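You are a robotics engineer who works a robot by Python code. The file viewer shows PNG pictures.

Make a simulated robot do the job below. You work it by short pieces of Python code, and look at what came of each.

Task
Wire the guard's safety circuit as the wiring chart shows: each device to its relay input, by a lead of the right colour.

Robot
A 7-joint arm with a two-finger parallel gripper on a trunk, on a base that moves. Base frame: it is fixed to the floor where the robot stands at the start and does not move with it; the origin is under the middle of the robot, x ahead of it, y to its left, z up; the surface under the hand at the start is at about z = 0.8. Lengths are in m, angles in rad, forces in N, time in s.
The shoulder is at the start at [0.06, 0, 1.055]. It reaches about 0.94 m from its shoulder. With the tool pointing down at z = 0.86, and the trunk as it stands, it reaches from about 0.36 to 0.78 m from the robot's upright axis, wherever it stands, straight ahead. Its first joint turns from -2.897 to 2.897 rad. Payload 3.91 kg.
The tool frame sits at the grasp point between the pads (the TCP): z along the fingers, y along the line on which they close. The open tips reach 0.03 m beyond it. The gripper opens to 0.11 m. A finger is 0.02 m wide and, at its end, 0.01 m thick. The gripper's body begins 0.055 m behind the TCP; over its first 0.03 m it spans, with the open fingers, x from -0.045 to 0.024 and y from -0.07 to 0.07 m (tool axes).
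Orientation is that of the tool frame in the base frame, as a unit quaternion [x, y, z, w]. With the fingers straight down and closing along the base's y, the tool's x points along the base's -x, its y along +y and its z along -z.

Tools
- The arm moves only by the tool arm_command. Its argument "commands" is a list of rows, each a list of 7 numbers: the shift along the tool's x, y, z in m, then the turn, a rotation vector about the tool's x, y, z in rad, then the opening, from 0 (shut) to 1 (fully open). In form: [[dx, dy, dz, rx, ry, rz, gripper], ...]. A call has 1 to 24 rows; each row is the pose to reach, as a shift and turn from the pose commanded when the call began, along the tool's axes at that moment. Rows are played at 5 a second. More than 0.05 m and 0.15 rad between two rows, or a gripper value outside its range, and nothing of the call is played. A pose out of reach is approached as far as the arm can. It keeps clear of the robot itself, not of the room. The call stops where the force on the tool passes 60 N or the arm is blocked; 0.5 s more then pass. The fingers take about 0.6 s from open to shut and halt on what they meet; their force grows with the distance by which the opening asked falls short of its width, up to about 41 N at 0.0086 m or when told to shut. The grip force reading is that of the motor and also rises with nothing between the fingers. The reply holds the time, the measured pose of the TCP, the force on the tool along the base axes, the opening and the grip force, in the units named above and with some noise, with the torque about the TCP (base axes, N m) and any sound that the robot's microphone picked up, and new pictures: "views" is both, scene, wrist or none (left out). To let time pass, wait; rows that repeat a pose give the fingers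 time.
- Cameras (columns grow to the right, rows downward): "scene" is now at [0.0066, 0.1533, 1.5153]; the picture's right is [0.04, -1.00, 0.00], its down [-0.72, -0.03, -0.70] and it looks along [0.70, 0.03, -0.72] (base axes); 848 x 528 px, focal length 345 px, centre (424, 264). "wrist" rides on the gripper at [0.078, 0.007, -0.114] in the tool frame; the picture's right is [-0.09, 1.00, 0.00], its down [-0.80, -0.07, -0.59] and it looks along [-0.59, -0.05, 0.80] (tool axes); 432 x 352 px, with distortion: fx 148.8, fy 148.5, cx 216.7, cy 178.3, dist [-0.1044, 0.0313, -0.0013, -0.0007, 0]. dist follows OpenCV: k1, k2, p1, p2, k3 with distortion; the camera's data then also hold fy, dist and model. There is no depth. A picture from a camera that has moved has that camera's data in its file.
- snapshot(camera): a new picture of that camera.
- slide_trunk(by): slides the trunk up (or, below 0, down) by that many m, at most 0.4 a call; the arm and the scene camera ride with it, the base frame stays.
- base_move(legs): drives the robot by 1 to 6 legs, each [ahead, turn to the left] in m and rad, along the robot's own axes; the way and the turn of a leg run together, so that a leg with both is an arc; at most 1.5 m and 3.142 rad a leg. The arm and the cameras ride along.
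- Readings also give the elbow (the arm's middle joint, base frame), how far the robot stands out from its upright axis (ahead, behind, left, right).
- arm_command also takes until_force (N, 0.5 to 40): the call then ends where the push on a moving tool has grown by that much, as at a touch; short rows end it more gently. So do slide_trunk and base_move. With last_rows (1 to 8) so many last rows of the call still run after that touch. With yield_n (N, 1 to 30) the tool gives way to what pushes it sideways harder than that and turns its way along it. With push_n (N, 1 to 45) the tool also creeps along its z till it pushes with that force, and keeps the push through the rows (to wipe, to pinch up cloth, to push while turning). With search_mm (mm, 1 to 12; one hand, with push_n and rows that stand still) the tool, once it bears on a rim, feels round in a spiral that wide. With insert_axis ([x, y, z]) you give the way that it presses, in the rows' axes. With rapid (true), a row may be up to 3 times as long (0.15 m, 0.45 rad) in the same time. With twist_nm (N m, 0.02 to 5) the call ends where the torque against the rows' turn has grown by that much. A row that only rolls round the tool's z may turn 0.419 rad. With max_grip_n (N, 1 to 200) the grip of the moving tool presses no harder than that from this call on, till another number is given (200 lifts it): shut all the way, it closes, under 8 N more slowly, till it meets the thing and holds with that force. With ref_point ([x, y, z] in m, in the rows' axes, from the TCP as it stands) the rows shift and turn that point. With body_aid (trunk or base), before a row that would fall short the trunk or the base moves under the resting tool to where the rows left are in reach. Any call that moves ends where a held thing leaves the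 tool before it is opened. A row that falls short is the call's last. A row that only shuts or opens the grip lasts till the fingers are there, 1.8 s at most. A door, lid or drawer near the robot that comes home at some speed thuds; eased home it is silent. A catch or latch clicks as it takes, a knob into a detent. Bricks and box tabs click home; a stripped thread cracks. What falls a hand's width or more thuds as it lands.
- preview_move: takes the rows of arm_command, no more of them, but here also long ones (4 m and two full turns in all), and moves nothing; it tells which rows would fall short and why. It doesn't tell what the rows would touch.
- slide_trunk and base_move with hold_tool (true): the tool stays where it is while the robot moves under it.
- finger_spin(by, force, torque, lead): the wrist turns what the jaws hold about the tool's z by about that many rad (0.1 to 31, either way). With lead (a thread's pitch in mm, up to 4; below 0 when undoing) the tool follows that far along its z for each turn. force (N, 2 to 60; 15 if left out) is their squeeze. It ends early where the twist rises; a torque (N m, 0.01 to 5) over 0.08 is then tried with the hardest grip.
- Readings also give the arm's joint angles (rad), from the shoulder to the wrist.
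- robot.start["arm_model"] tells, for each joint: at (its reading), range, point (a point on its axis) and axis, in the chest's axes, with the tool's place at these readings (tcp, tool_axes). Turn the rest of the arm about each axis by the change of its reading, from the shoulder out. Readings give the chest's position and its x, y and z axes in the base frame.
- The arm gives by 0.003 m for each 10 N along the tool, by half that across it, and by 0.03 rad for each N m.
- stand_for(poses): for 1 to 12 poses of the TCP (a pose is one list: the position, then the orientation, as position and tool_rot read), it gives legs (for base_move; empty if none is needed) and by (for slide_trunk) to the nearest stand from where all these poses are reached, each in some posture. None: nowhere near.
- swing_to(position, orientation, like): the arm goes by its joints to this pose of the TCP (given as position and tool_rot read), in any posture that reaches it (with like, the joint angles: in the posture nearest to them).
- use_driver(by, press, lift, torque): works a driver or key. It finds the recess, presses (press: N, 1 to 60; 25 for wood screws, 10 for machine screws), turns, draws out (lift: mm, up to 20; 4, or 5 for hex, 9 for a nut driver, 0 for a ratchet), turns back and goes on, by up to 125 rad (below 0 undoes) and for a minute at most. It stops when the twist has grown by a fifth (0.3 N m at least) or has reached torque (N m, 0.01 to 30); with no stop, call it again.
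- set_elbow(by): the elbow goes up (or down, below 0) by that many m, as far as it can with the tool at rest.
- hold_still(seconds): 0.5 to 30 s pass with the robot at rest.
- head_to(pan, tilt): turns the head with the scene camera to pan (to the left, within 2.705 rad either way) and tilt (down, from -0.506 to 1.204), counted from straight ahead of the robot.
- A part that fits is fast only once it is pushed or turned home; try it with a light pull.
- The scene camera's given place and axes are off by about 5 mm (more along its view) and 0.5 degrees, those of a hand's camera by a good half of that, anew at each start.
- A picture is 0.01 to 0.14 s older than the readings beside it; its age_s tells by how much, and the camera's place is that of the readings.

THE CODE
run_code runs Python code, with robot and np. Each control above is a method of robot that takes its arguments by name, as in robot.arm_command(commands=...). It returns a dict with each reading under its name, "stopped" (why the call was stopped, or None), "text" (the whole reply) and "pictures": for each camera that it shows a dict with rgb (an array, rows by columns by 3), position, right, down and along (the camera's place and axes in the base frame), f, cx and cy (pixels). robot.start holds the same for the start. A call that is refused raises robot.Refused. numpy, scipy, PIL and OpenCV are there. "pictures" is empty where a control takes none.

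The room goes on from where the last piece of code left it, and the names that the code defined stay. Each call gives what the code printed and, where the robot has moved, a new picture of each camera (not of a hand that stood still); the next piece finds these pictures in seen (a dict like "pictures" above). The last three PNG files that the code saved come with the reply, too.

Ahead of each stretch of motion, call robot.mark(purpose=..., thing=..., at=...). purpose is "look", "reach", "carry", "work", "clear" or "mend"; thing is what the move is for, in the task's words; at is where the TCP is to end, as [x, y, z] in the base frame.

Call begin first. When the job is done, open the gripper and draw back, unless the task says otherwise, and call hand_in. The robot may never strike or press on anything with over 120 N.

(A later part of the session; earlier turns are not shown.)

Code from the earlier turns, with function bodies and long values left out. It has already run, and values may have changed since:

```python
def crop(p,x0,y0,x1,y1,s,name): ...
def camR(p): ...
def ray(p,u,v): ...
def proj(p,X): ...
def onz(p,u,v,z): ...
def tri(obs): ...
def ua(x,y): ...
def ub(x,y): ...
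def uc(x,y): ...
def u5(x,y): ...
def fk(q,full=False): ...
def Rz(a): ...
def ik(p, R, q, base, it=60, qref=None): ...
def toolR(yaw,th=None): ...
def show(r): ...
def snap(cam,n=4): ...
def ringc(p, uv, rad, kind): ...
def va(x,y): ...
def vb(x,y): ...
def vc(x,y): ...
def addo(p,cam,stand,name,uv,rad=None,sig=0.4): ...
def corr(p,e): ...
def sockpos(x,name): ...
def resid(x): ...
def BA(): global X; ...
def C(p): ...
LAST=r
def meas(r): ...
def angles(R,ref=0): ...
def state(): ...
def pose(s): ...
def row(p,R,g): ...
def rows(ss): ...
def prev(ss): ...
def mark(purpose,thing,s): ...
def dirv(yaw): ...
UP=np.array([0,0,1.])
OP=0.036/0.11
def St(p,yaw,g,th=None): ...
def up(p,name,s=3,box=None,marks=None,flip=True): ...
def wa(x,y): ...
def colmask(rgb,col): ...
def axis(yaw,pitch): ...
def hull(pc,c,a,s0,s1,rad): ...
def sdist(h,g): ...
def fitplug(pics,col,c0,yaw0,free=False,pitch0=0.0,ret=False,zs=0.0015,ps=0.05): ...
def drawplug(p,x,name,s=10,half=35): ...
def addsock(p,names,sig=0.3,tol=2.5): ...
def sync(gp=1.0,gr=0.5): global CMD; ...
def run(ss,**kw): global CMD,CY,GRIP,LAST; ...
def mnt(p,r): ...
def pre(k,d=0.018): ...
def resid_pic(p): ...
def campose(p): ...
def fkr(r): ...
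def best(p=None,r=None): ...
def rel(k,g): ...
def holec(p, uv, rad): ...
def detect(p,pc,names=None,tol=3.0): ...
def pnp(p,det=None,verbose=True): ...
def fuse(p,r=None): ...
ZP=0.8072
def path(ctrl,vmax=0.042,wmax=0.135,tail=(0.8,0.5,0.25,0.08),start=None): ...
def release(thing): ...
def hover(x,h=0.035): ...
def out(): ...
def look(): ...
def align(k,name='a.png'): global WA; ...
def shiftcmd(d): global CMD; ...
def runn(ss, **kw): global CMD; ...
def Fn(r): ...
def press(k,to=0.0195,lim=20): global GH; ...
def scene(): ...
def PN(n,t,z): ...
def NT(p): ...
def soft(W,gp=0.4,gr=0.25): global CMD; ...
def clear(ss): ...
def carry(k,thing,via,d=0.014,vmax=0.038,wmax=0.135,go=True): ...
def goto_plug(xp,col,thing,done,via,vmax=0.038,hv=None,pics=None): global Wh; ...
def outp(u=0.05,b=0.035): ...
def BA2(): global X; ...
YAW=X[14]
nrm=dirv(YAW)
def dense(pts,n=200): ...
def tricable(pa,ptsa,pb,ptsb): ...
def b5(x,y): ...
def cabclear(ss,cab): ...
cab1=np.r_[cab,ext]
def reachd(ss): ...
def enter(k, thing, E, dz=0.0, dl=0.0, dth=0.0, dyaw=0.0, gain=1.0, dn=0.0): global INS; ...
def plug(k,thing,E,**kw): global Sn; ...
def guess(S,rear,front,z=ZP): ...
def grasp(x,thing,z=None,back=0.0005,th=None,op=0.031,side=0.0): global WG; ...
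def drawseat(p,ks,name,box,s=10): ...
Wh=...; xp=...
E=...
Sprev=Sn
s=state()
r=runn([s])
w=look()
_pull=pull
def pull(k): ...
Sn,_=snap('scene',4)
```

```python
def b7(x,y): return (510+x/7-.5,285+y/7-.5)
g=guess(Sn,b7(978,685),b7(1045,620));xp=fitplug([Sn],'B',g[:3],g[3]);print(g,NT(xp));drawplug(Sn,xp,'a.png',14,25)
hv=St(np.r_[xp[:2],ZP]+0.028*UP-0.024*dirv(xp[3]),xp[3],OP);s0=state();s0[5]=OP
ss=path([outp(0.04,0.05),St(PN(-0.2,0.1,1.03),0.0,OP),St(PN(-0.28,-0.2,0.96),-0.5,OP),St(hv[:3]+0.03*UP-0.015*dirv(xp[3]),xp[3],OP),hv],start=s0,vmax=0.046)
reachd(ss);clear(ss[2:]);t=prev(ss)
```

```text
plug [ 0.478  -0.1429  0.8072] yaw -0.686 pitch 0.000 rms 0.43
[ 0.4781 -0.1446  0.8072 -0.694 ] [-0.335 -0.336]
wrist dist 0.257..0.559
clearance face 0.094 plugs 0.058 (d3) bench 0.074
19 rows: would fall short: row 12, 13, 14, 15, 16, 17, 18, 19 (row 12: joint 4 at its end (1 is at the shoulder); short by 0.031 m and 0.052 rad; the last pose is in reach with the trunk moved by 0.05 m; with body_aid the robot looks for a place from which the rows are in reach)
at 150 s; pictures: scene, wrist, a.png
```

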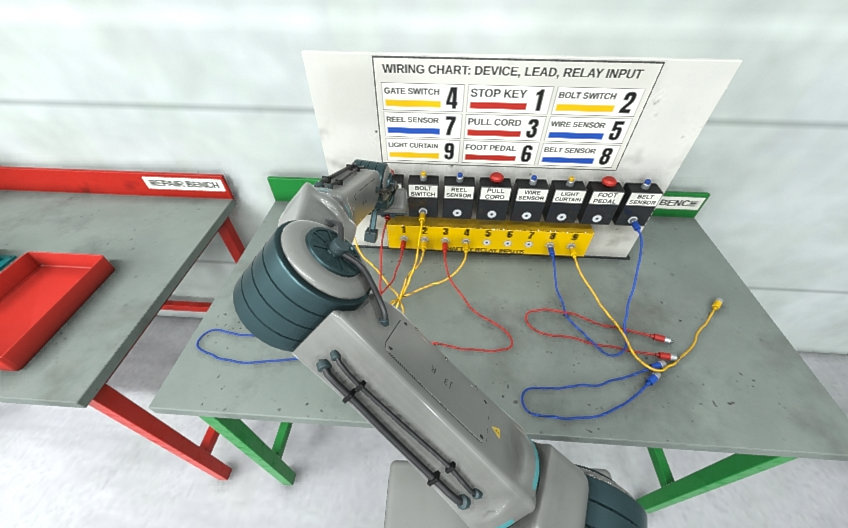

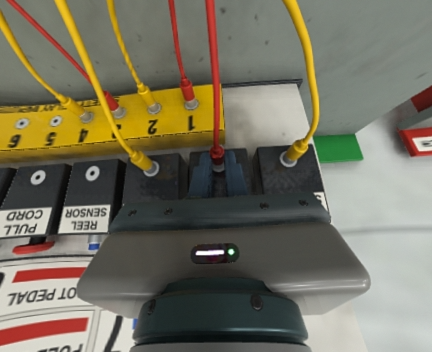

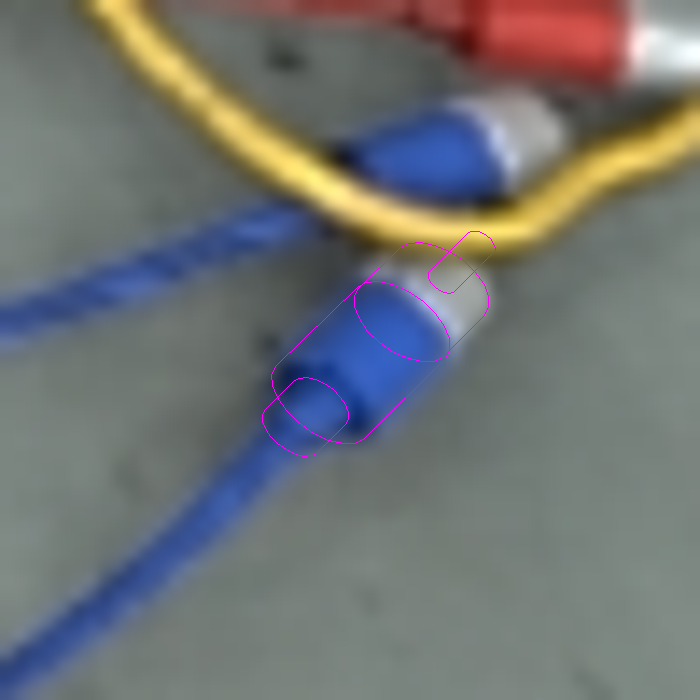

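```python
release('red lead in the stop key')
o=St(state()[:3]+0.02*UP-0.05*nrm,YAW,OP);mark('clear','red lead in the stop key',o)
r=run(path([o],vmax=0.035,tail=(0.5,)))
z0=LAST['chest position'][2];o2=o.copy();o2[2]+=0.1;mark('reach','blue lead, first plug',o2)
r=robot.slide_trunk(by=0.1);LAST=r;print(r['text'])
shiftcmd(0.1*UP);w=look();print(w['g']-state()[:3]);soft(w,0.8,0.4)
ss=path([St(PN(-0.17,0.1,1.08),0.0,OP),St(PN(-0.24,-0.22,0.97),-0.5,OP),St(hv[:3]+0.03*UP+0.005*dirv(xp[3]),xp[3],OP),hv],vmax=0.046)
reachd(ss);clear(ss[2:]);t=prev(ss)
```

```text
t 151.8 grip pt [0.6642 0.504  0.9716] err mm [2.4 2.3 0.8] rot err [-0.003 -0.001  0.002] F [0.8, 0.2, -0.5] open 0.0364 0.1 q [-1.166, 0.939, -1.091, 1.545, 0.941, 0.545, -0.105]
  >> ['mean force: [0.46, -0.53, -0.14]']
t 152.8 grip pt [0.6121 0.4936 0.9932] err mm [-0.8  2.1  2.3] rot err [-0.002 -0.003 -0.   ] F [1.3, -0.3, 0.8] open 0.0364 0.1 q [-1.321, 0.843, -1.155, 1.707, 0.89, 0.508, -0.082]
time_s: 154.6
position: [0.6007, 0.4924, 1.1139]
tool_rot: [-0.097, 0.94, 0.032, 0.325]
contact_force: [-0.3, -0.1, 0.1]
ft_torque: [0.03, 0.0, -0.01]
opening: 0.0364
grasp_force: 0.1
joint angles: [-1.326, 0.853, -1.168, 1.702, 0.904, 0.52, -0.089]
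elbow: [0.1533, 0.3868, 1.386]
trunk travel left (down, up): [-0.594, 0.016]
robot x, y, heading: [0.0537, 0.0756, 0.231]
stands out: [0.653, 0.256, 0.364, 0.258]
chest position: [0.0556, 0.0785, 1.146]
chest axes: [[0.9734, 0.2293, -0.0001], [-0.2293, 0.9734, -0.0003], [0.0, 0.0003, 1.0]]
head pan, tilt: [0.04, 0.799]
[-0.0004  0.0036 -0.0002]
wrist dist 0.282..0.520
clearance face 0.108 plugs 0.120 (d3) bench 0.074
19 rows: every row is in reach
at 155 s; pictures: scene, wrist
```

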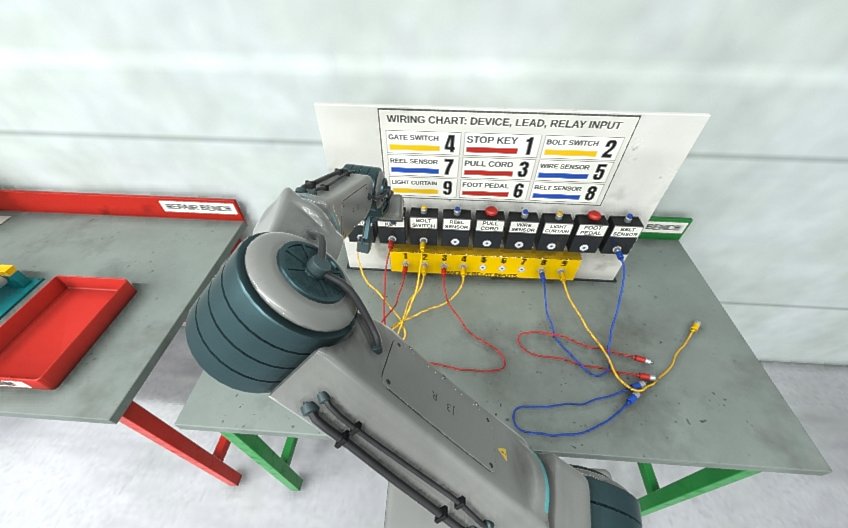

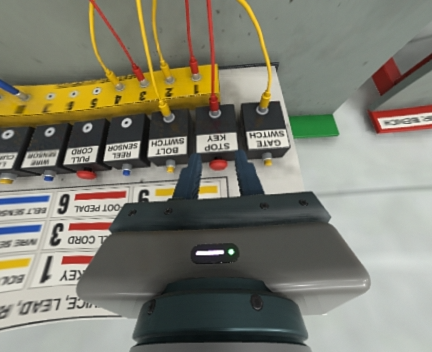

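```python
ss=path([St(PN(-0.15,0.1,1.07),0.0,OP),St(PN(-0.2,-0.28,0.97),-0.55,OP),St(hv[:3]+0.03*UP+0.015*dirv(xp[3]),xp[3],OP),hv],vmax=0.046)
reachd(ss);clear(ss[2:]);t=prev(ss)
if 'every row' in t:
    mark('reach','blue lead, first plug',hv);r=run(ss);print(r['elbow'],r['chest position'])
    Wh=look();print(Wh['g']-hv[:3]);x1=fitplug([Wh],'B',xp[:3],xp[3]);drawplug(Wh,x1,'a.png')
```

```text
wrist dist 0.301..0.520
clearance face 0.098 plugs 0.109 (d3) bench 0.074
19 rows: every row is in reach
t 158.8 grip pt [ 0.4599 -0.1272  0.8365] err mm [0.6 0.6 1.3] rot err [-0.004  0.002 -0.002] F [1.0, 0.7, -0.3] open 0.0364 0.0 q [0.518, 0.866, -0.208, 2.508, 0.051, -0.859, 0.269]
[0.4103, -0.0068, 1.3632] [0.0539, 0.0771, 1.1477]
[-0.0003  0.0003  0.0007]
plug [ 0.4776 -0.1431  0.8072] yaw -0.685 pitch 0.000 rms 0.38
at 159 s; pictures: scene, wrist, a.png
```

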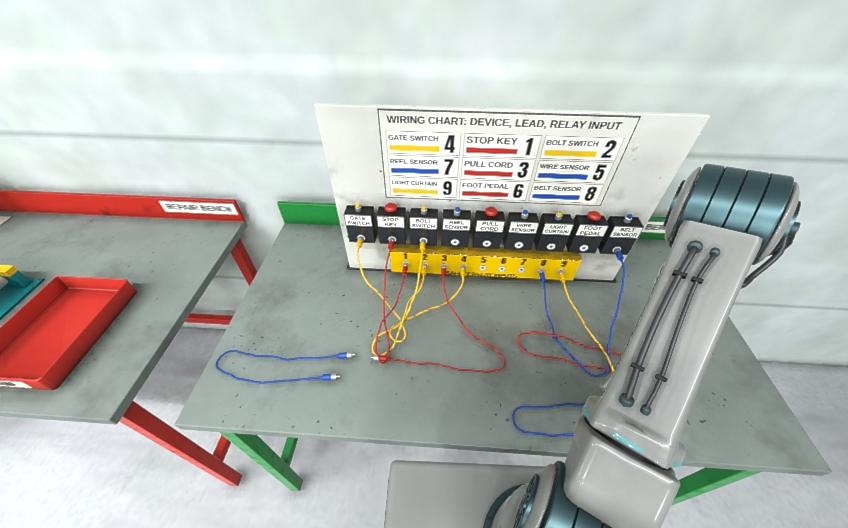

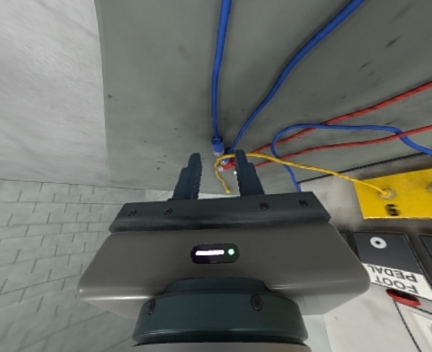

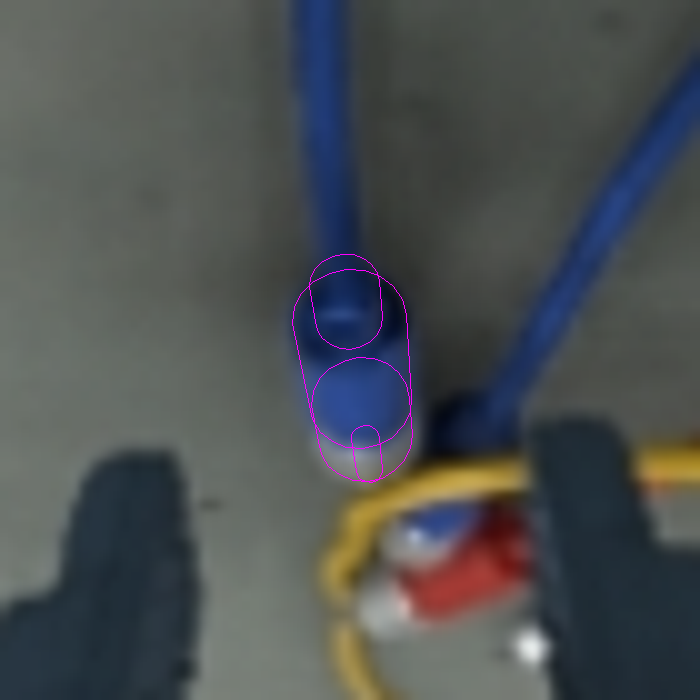

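```python
xp=x1;soft(Wh);r=grasp(xp,'blue lead, first plug',back=0.0015,op=0.024,side=-0.0022);soft(WG,0.6)
up(WG,'b.png',10,(150,110,280,200))
if 0.012<r['opening']<0.015 and r['contact_force'][2]<5 and WG['g'][2]<0.8092:
    s=state();via=[St(s[:3]+0.012*UP-0.02*dirv(s[3]),s[3],0),St(s[:3]+0.09*UP+0.02*nrm,s[3]+0.05,0),St(PN(-0.17,-0.2,0.93),-0.2,0),St(PN(-0.13,-0.115,0.9),YAW,0)]
    reachd(path(via))
    r=carry('r7','blue lead to relay input 7',via,vmax=0.038)
    if r: E=align('r7');print(r['elbow'])
```

```text
t 160.5 grip pt [ 0.4782 -0.1428  0.8068] err mm [ 1.5 -0.6 -0.9] rot err [-0.001 -0.007 -0.002] F [-0.4, 0.0, 0.0] open 0.0132 41.1 q [0.548, 0.955, -0.199, 2.409, 0.031, -0.857, 0.279]
grasp at [ 0.477  -0.1427  0.807 ] vs [ 0.4765 -0.1422  0.8076] elbow [0.4257, -0.0181, 1.3388]
wrist dist 0.312..0.392
clearance face 0.035 plugs 0.019 (r8) bench 0.093
16 rows: every row is in reach
t 164.1 grip pt [0.7147 0.1367 0.876 ] err mm [1.7 1.8 1.4] rot err [-0.     0.    -0.002] F [0.0, -0.1, -0.8] open 0.0132 40.9 q [0.243, 0.834, 0.058, 1.948, -0.25, -0.302, 0.073]
pnp ['d4', 'r5', 'r6'] [0.5 0.2 0.1 0.3 0.1 0.9] rms 0.16
tip by picture (n,lat,z) mm [-13.7   1.1   2. ] axis err -0.003 -0.0 | grip by readings [-48.1   0.8   1.3] cmd [-49.   0.   0.]
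[0.4192, 0.0881, 1.376]
at 164 s; pictures: scene, wrist, b.png, a.png
```

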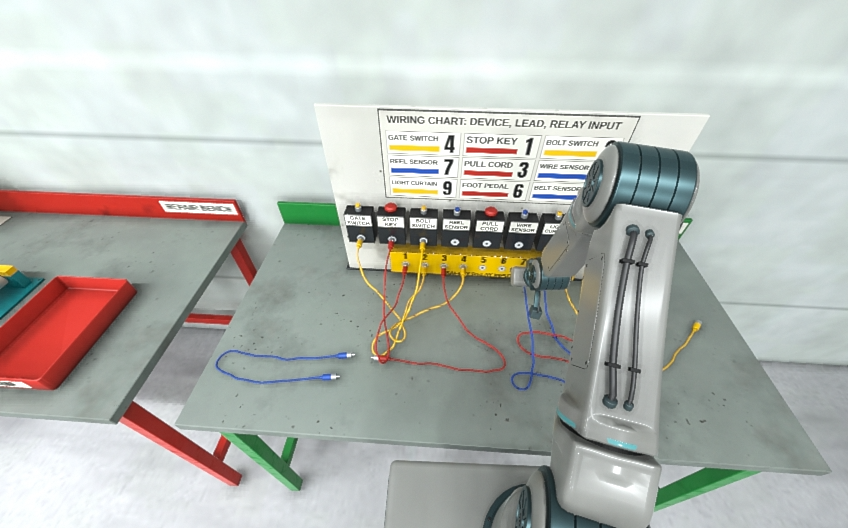

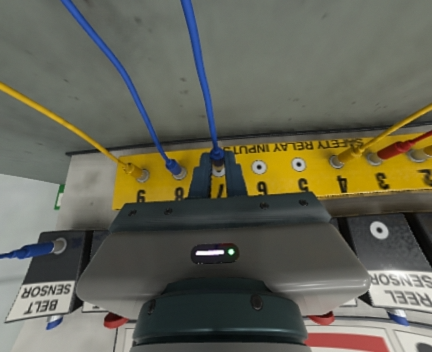

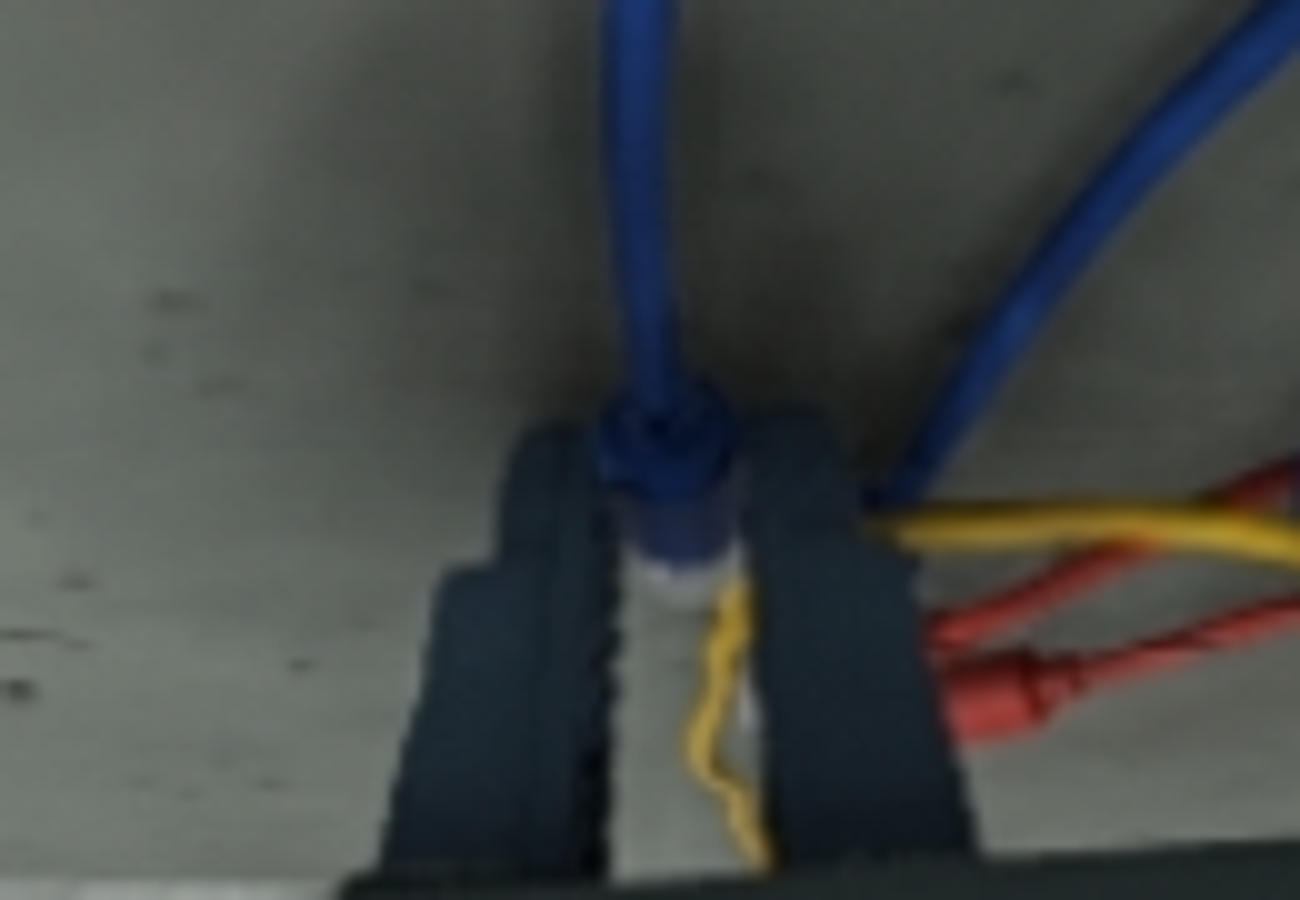

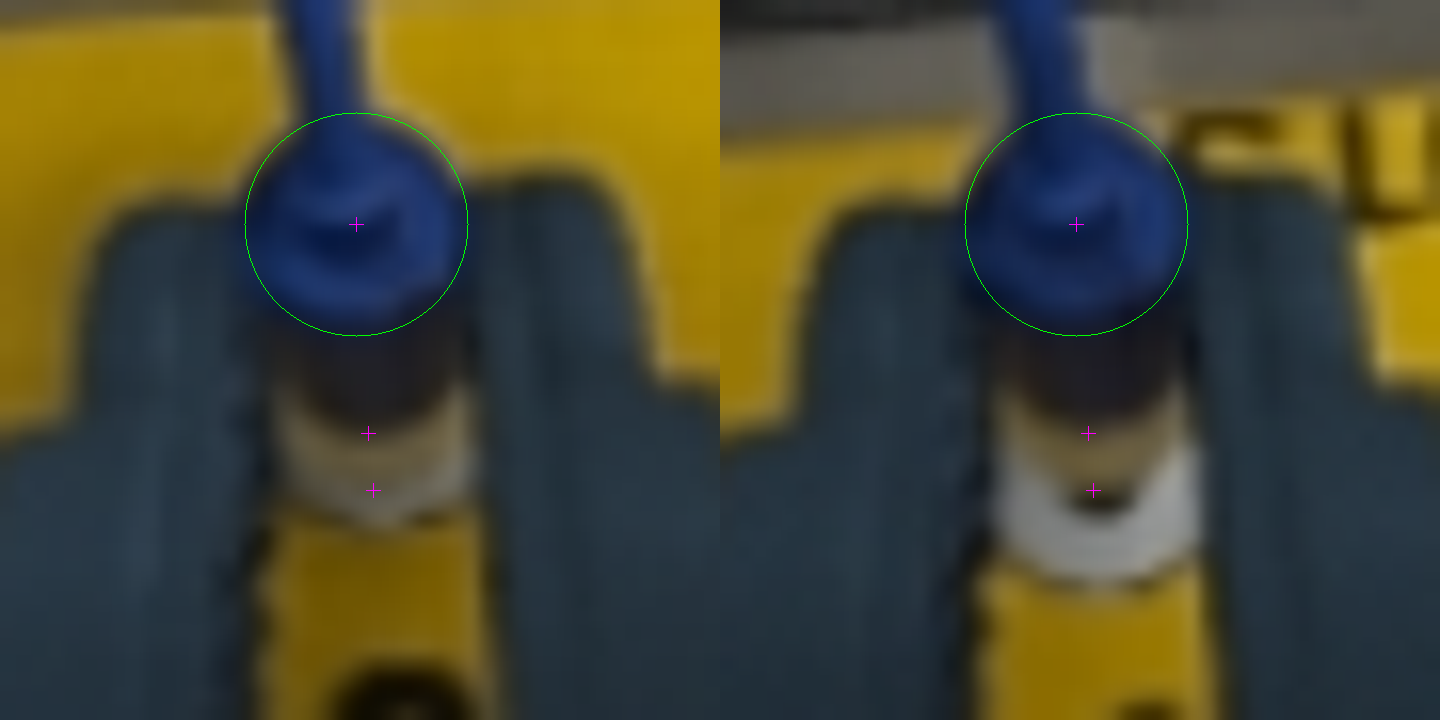

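```python
plug('r7','blue lead into relay input 7',E,dz=0.0001,dn=-0.0004,gain=0.9)
crop(Sn,660,305,730,375,12,'b.png')
```

```text
t 165.6 grip pt [0.7311 0.1377 0.8741] err mm [-2.4 -1.5 -0.4] rot err [0.001 0.002 0.001] F [-4.9, 0.3, 3.4] open 0.0132 41.1 q [0.253, 0.862, 0.073, 1.881, -0.26, -0.262, 0.077]
depth mm 3.1 Fn -4.7 [-30.9  -1.3  -0. ]
t 166.7 grip pt [0.7385 0.1392 0.8738] err mm [-7.9 -2.8 -0.6] rot err [0.001 0.012 0.003] F [-15.4, -0.4, 5.2] open 0.0132 41.1 q [0.257, 0.874, 0.084, 1.847, -0.264, -0.225, 0.08]
  >> ['heard: snap']
home? [-24.1  -1.   -0.2] Fn -15.2 True
t 167.4 grip pt [0.7374 0.1394 0.8749] err mm [ 1.8 -0.1  0.3] rot err [ 0.002 -0.006 -0.001] F [3.5, 2.8, 0.9] open 0.0132 41.1 q [0.251, 0.869, 0.075, 1.866, -0.258, -0.258, 0.079]
pull [-24.1  -0.5   0.1] Fn 4.0 socket in camera - ref mm [0.3 0.1 0.5]
at 167 s; pictures: scene, wrist, b.png
```

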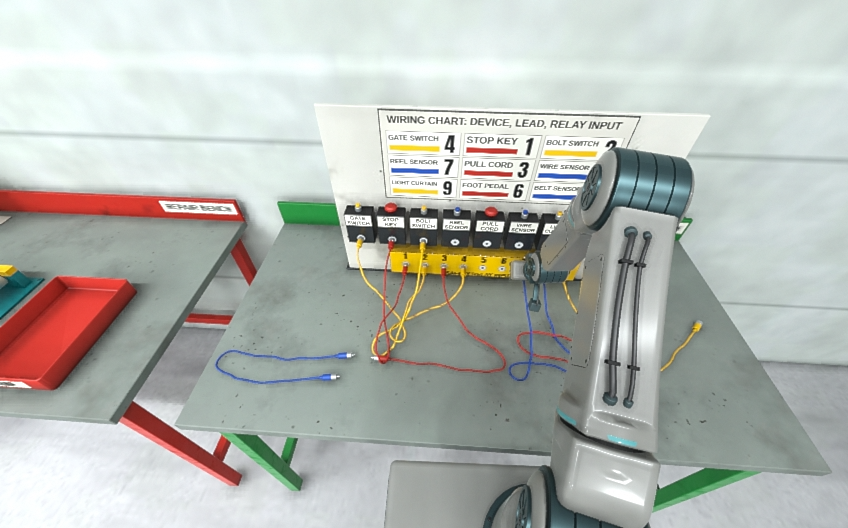

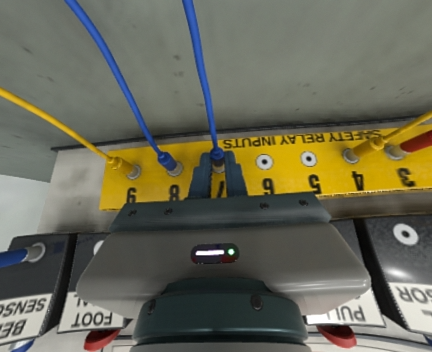

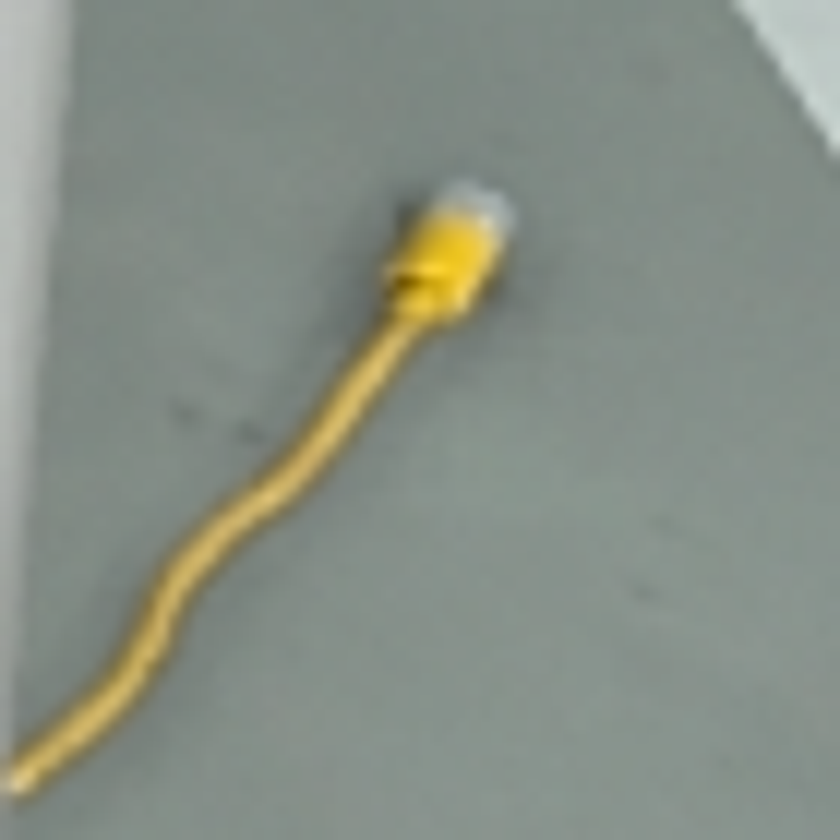

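```python
def b12(x,y): return (660+x/12-.5,305+y/12-.5)
g=guess(Sn,b12(428,285),b12(478,205));xp=fitplug([Sn],'Y',g[:3],g[3]);print(g,NT(xp))
xp=goto_plug(xp,'Y','yellow lead, second plug','blue lead in relay input 7',[outp(0.06,0.05),St(PN(-0.19,-0.25,0.99),0.1,OP),St(PN(-0.18,-0.48,0.96),-0.25,OP)],vmax=0.046,pics=[])
print(LAST['elbow'])
```

```text
plug [ 0.7381 -0.3395  0.8072] yaw -0.572 pitch -0.000 rms 0.29
[ 0.7427 -0.3418  0.8072 -0.5508] [-0.121 -0.582]
clearance face 0.088 plugs 0.074 (r7) bench 0.081
clearance face 0.243 plugs 0.152 (d9) bench 0.047
16 rows: every row is in reach
t 169.1 grip pt [0.7372 0.1417 0.8752] err mm [1.9 2.2 0.7] rot err [0.    0.004 0.003] F [-0.4, 0.5, 0.1] open 0.0365 0.0 q [0.248, 0.869, 0.075, 1.862, -0.258, -0.248, 0.079]
  >> ['mean force: [0.18, 0.16, 0.02]']
t 172.8 grip pt [ 0.7239 -0.3319  0.8414] err mm [-2.4 -0.1 -0.8] rot err [0.003 0.004 0.001] F [-0.4, 0.8, -0.4] open 0.0365 0.1 q [0.876, 1.127, 0.051, 1.344, -0.442, 0.014, 0.374]
[-0.002  -0.0002 -0.002 ]
plug [ 0.7374 -0.3397  0.8072] yaw -0.564 pitch 0.000 rms 0.36
[0.4002, -0.1215, 1.2753]
at 173 s; pictures: scene, wrist, a.png
```

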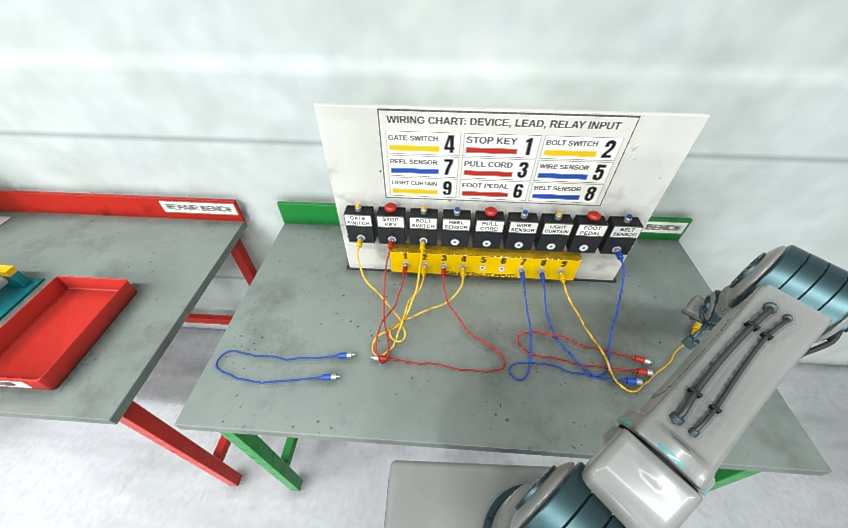

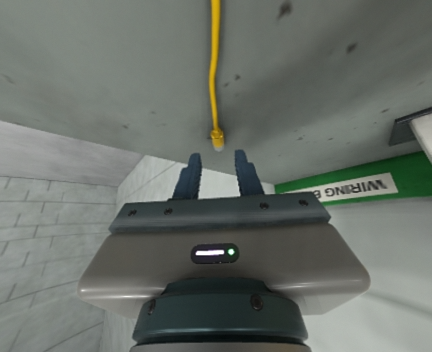

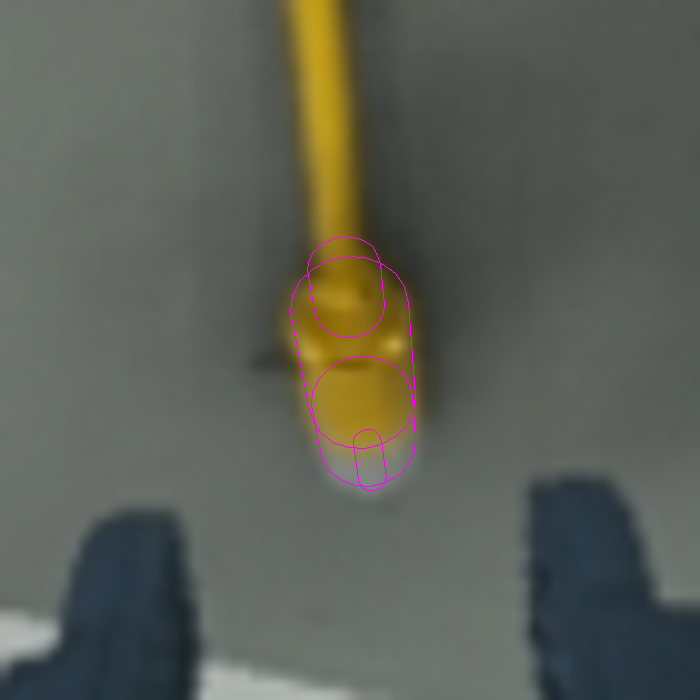

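```python
soft(Wh,0.5);r=grasp(xp,'yellow lead, second plug',back=0.001);soft(WG,0.6)
if 0.012<r['opening']<0.015 and r['contact_force'][2]<5 and WG['g'][2]<0.8095:
    s=state();via=[St(s[:3]+0.09*UP,s[3],0),St(PN(-0.16,-0.47,1.0),-0.2,0),St(PN(-0.16,-0.22,0.99),YAW,0)]
    r=carry('d7','yellow lead to the light curtain',via,vmax=0.042)
    if r: E=align('d7');print(r['elbow'])
```

```text
t 174.5 grip pt [ 0.7355 -0.3402  0.807 ] err mm [-1.  -1.1 -0.6] rot err [0.002 0.003 0.001] F [0.8, 0.0, 0.6] open 0.0135 40.8 q [0.885, 1.227, 0.068, 1.237, -0.45, 0.023, 0.356]
grasp at [ 0.7358 -0.3401  0.8065] vs [ 0.7365 -0.3391  0.8076] elbow [0.4109, -0.1312, 1.2429]
clearance face 0.036 plugs 0.079 (d9) bench 0.104
18 rows: every row is in reach
t 178.5 grip pt [0.7243 0.0775 0.9707] err mm [-0.5  1.3  1. ] rot err [-0.001  0.002 -0.006] F [0.1, -0.5, -0.2] open 0.0135 40.8 q [0.552, 0.663, 0.297, 1.932, -0.398, -0.07, 0.065]
pnp ['d4', 'd5', 'd6', 'd8', 'r5', 'r6'] [ 0.4  0.2 -0.2  0.   0.1  0.5] rms 0.12
tip by picture (n,lat,z) mm [-14.8   0.9   0.8] axis err -0.008 -0.001 | grip by readings [-49.    0.9  -0. ] cmd [-49.   0.   0.]
[0.3647, 0.0191, 1.4255]
at 179 s; pictures: scene, wrist, a.png
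```

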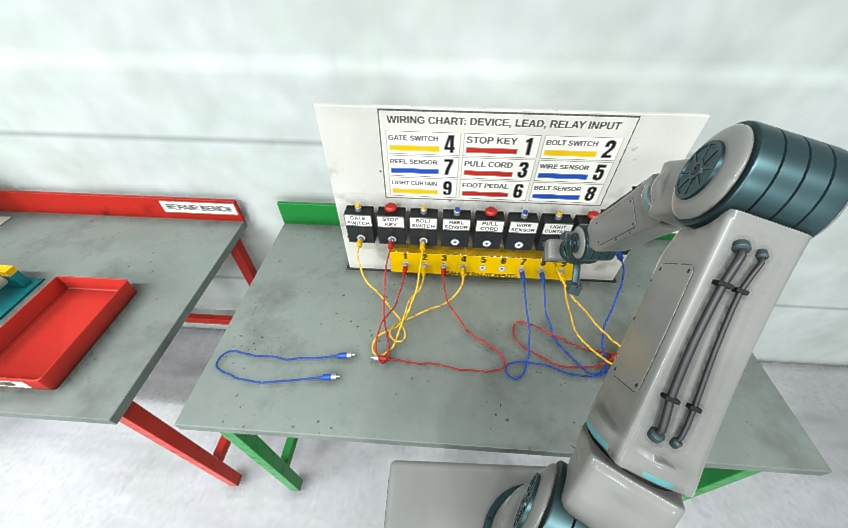

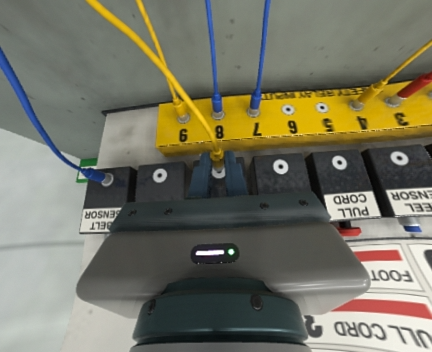

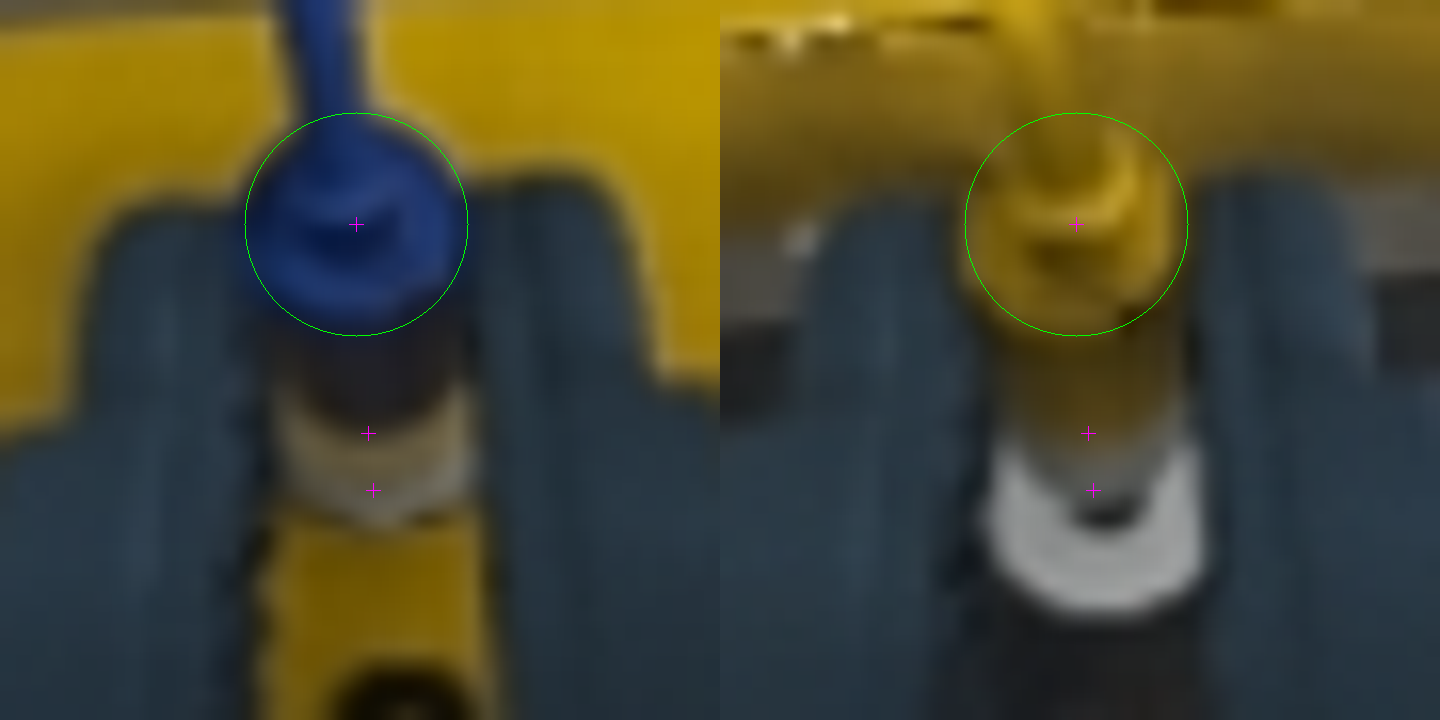

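```python
plug('d7','yellow lead into the light curtain',E,dz=0.0006,dn=0.0013,gain=0.9)
crop(Sn,490,280,680,410,7,'b.png')
```

```text
t 180.1 grip pt [0.741  0.08   0.9688] err mm [-2.9 -0.1 -0.3] rot err [-0.001  0.004 -0.006] F [-6.1, 0.0, 0.0] open 0.0135 40.9 q [0.543, 0.696, 0.304, 1.868, -0.4, -0.033, 0.063]
depth mm 3.5 Fn -6.0 [-31.9  -0.1  -0.3]
t 181.2 grip pt [0.7472 0.08   0.97  ] err mm [-9.7 -2.9  1. ] rot err [-0.002  0.014  0.   ] F [-19.1, -2.8, 3.2] open 0.0134 41.3 q [0.545, 0.716, 0.316, 1.827, -0.4, 0.009, 0.061]
  >> ['heard: snap']
home? [-25.9  -1.4  -0.1] Fn -19.3 True
t 182.0 grip pt [0.749  0.0806 0.9692] err mm [3.4 0.1 0.1] rot err [-0.001 -0.002 -0.004] F [4.2, 0.2, -0.8] open 0.0134 41.0 q [0.541, 0.705, 0.305, 1.852, -0.398, -0.03, 0.061]
pull [-25.3  -0.2  -0.7] Fn 4.2 socket in camera - ref mm [0.  1.4 2.2]
at 182 s; pictures: scene, wrist, b.png
```

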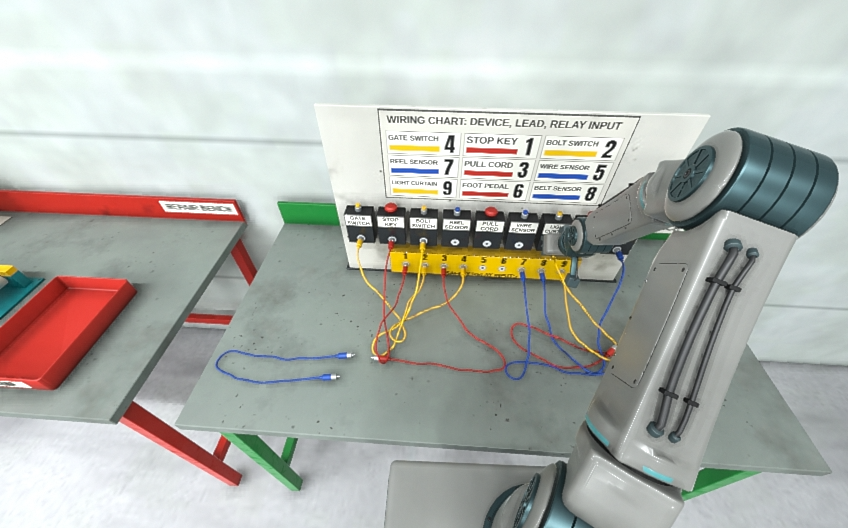

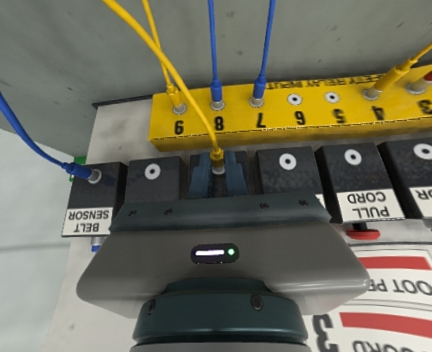

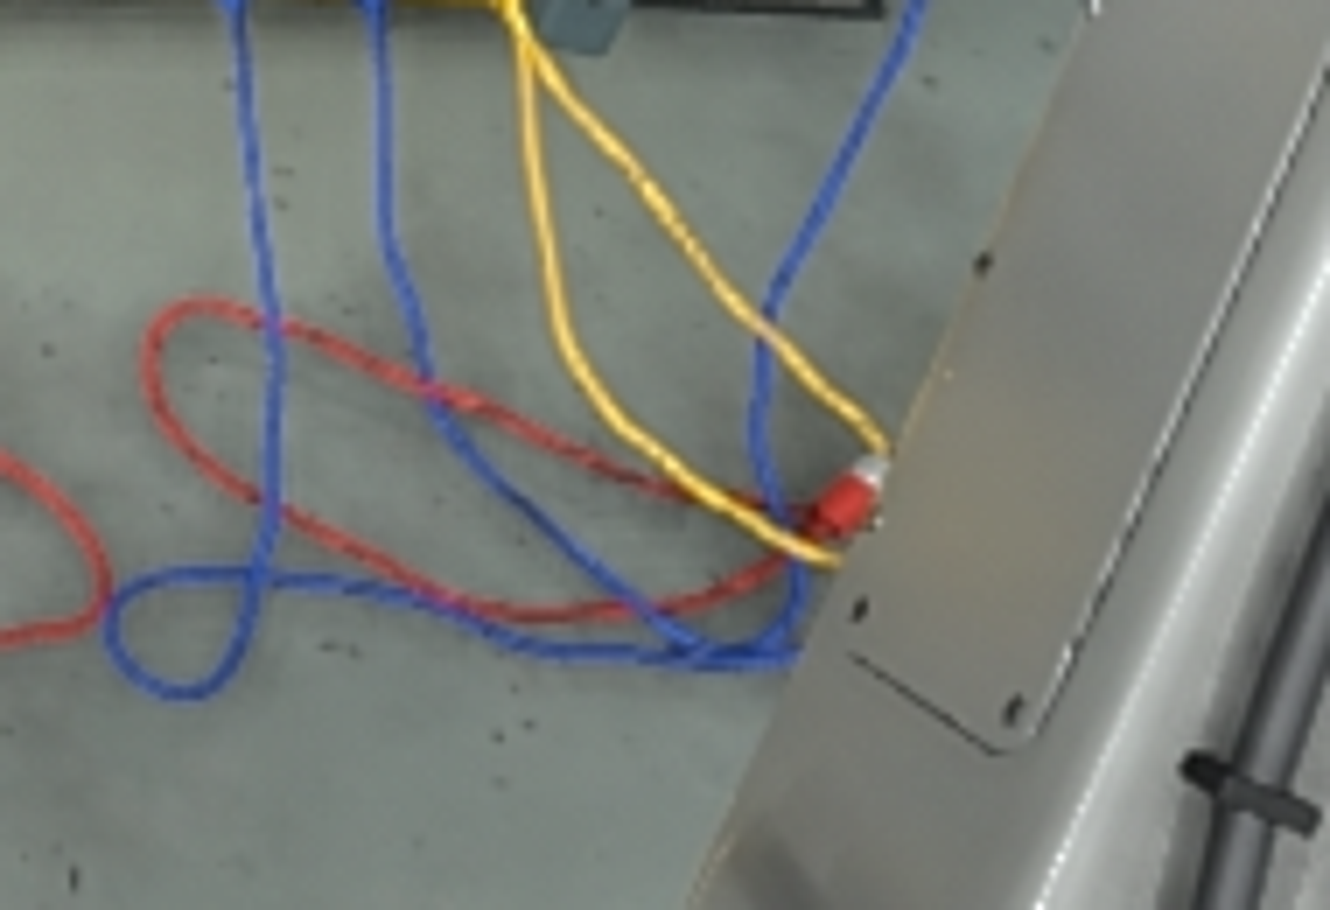

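```python
g=guess(Sn,(322,378),(339,376.5));xp=fitplug([Sn],'B',g[:3],g[3]);print(g,NT(xp))
xp=goto_plug(xp,'B','third blue lead, first plug','yellow lead in the light curtain',[outp(0.04,0.05),St(PN(-0.2,0.0,1.03),0.0,OP),St(PN(-0.32,0.33,0.97),-0.9,OP)],vmax=0.046,pics=[])
print(LAST['elbow'])
Sn,_=snap('scene',4);crop(Sn,570,320,680,410,12,'b.png')
```

```text
plug [0.3369 0.5668 0.8072] yaw -1.231 pitch -0.000 rms 0.38
[ 0.3361  0.5627  0.8072 -1.2044] [-0.329  0.387]
clearance face 0.093 plugs 0.060 (d7) bench 0.081
clearance face 0.297 plugs 0.218 (d1) bench 0.047
20 rows: every row is in reach
t 182.6 grip pt [0.7453 0.0804 0.9699] err mm [-0.3 -0.2  0.7] rot err [ 0.002 -0.004 -0.001] F [0.8, -0.8, 0.4] open 0.0362 0.1 q [0.543, 0.703, 0.305, 1.859, -0.398, -0.037, 0.061]
  >> ['mean force: [1.26, 0.11, -0.48]']
t 187.3 grip pt [0.3326 0.5814 0.841 ] err mm [ 0.4  1.3 -1.2] rot err [ 0.002 -0.002 -0.001] F [0.7, -0.1, 0.2] open 0.0362 0.0 q [-1.604, 1.634, -1.311, 1.141, 0.904, 1.569, 2.009]
[ 0.0009  0.0015 -0.0015]
plug [0.339  0.5664 0.8072] yaw -1.245 pitch 0.000 rms 0.23
[0.0503, 0.4641, 1.1144]
at 187 s; pictures: scene, wrist, a.png, b.png
```

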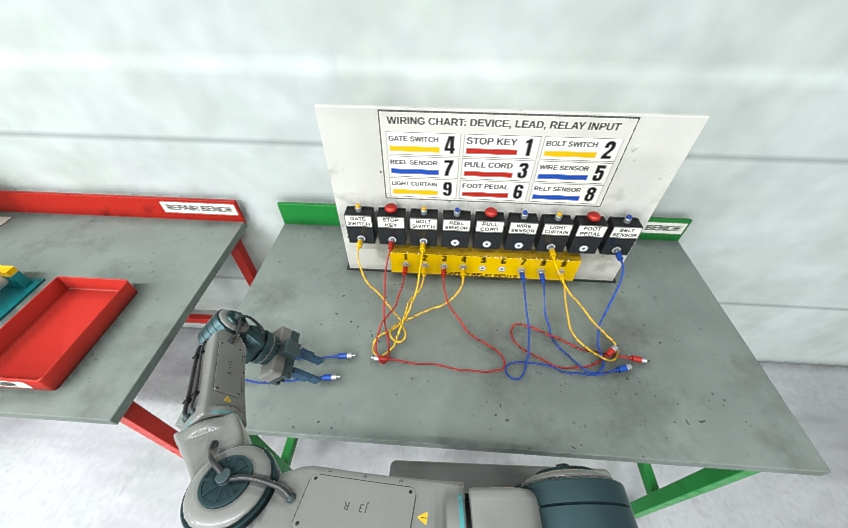

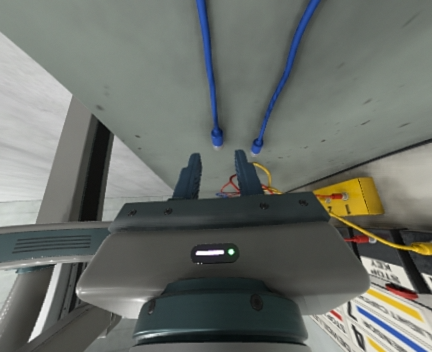

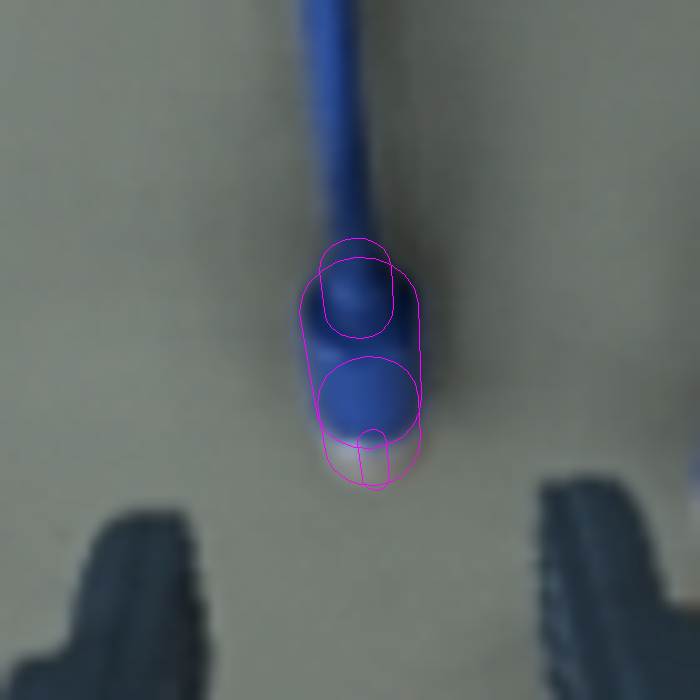

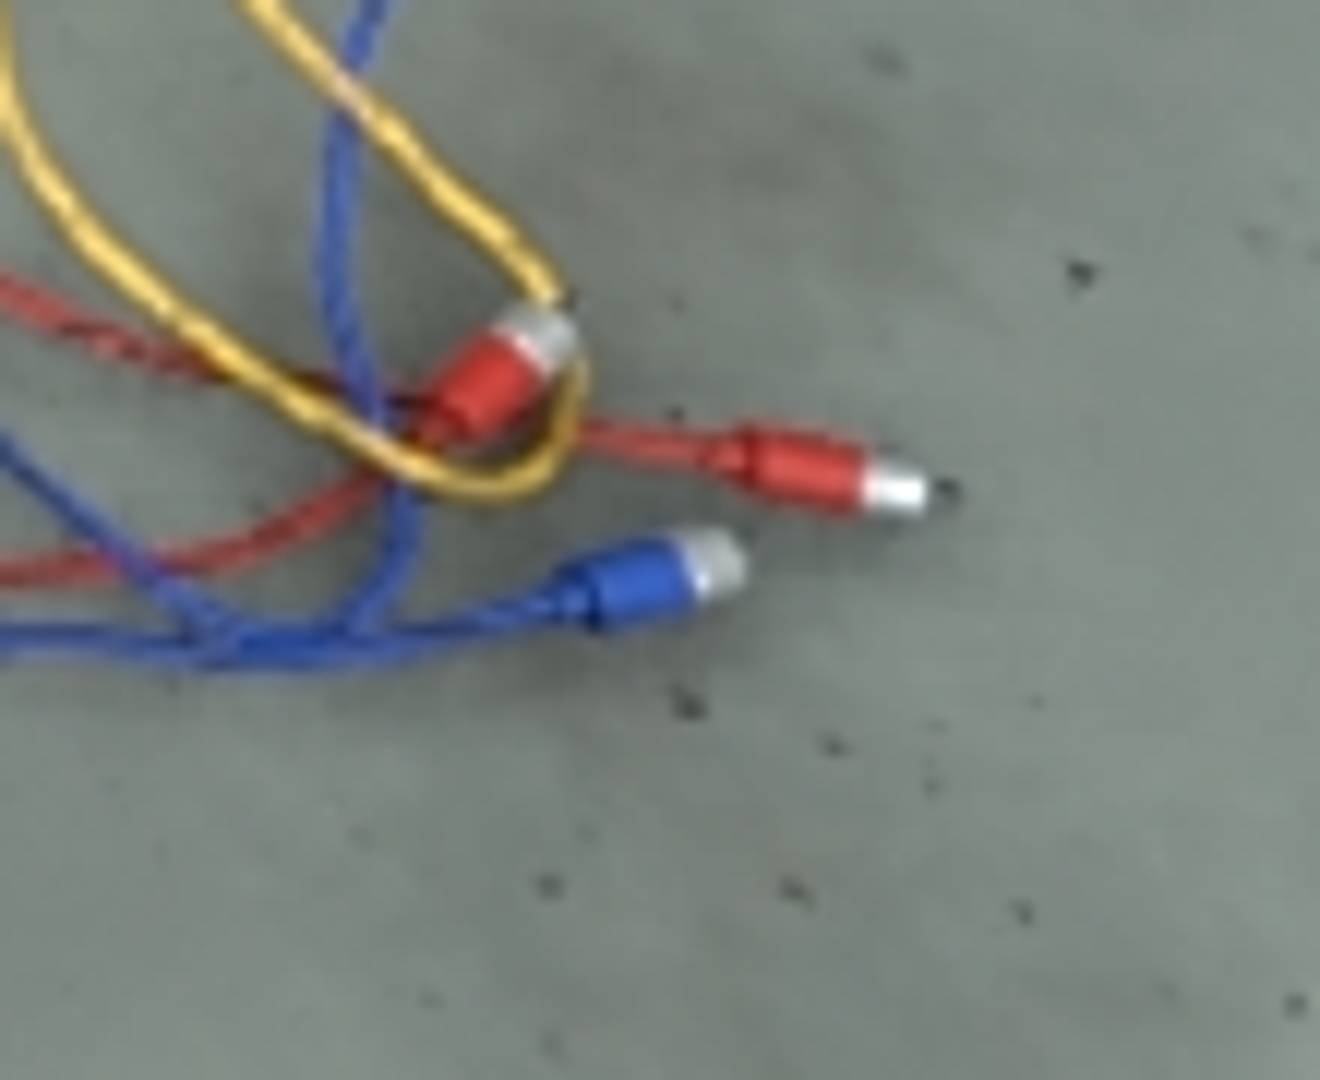

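```python
SR=Sn
soft(Wh,0.5);r=grasp(xp,'third blue lead, first plug',back=0.001);soft(WG,0.6)
if 0.012<r['opening']<0.015 and r['contact_force'][2]<5 and WG['g'][2]<0.8097:
    s=state();via=[St(s[:3]+0.09*UP,s[3],0),St(PN(-0.31,0.17,0.97),-0.7,0),St(PN(-0.19,0.0,0.95),YAW,0)]
    reachd(path(via));r=carry('r5','blue lead to relay input 5',via,vmax=0.04)
    if r: E=align('r5');print(r['elbow'])
```

```text
t 188.8 grip pt [0.3384 0.5641 0.8089] err mm [-0.3 -3.2  1.3] rot err [-0.001 -0.001 -0.   ] F [0.1, -0.4, -0.8] open 0.0134 41.2 q [-1.604, 1.684, -1.293, 1.173, 0.942, 1.524, 2.004]
grasp at [0.3394 0.5643 0.8082] vs [0.3386 0.5674 0.8076] elbow [0.0516, 0.4631, 1.0968]
wrist dist 0.309..0.642
clearance face 0.035 plugs 0.019 (r4) bench 0.103
20 rows: every row is in reach
t 193.5 grip pt [0.6901 0.2455 0.8744] err mm [-0.1  1.  -0.2] rot err [ 0.003  0.002 -0.   ] F [-0.5, -0.4, -0.4] open 0.0134 41.3 q [-0.206, 0.845, -0.195, 1.965, -0.175, -0.323, 0.337]
pnp ['r6'] [ 0.6 -0.2  0.1  0.2  0.5  0.1] rms 0.07
tip by picture (n,lat,z) mm [-14.1   1.9  -0.6] axis err -0.0 -0.002 | grip by readings [-48.5   1.3  -0.9] cmd [-49.  -0.   0.]
[0.3958, 0.2151, 1.3755]
at 193 s; pictures: scene, wrist, a.png
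```

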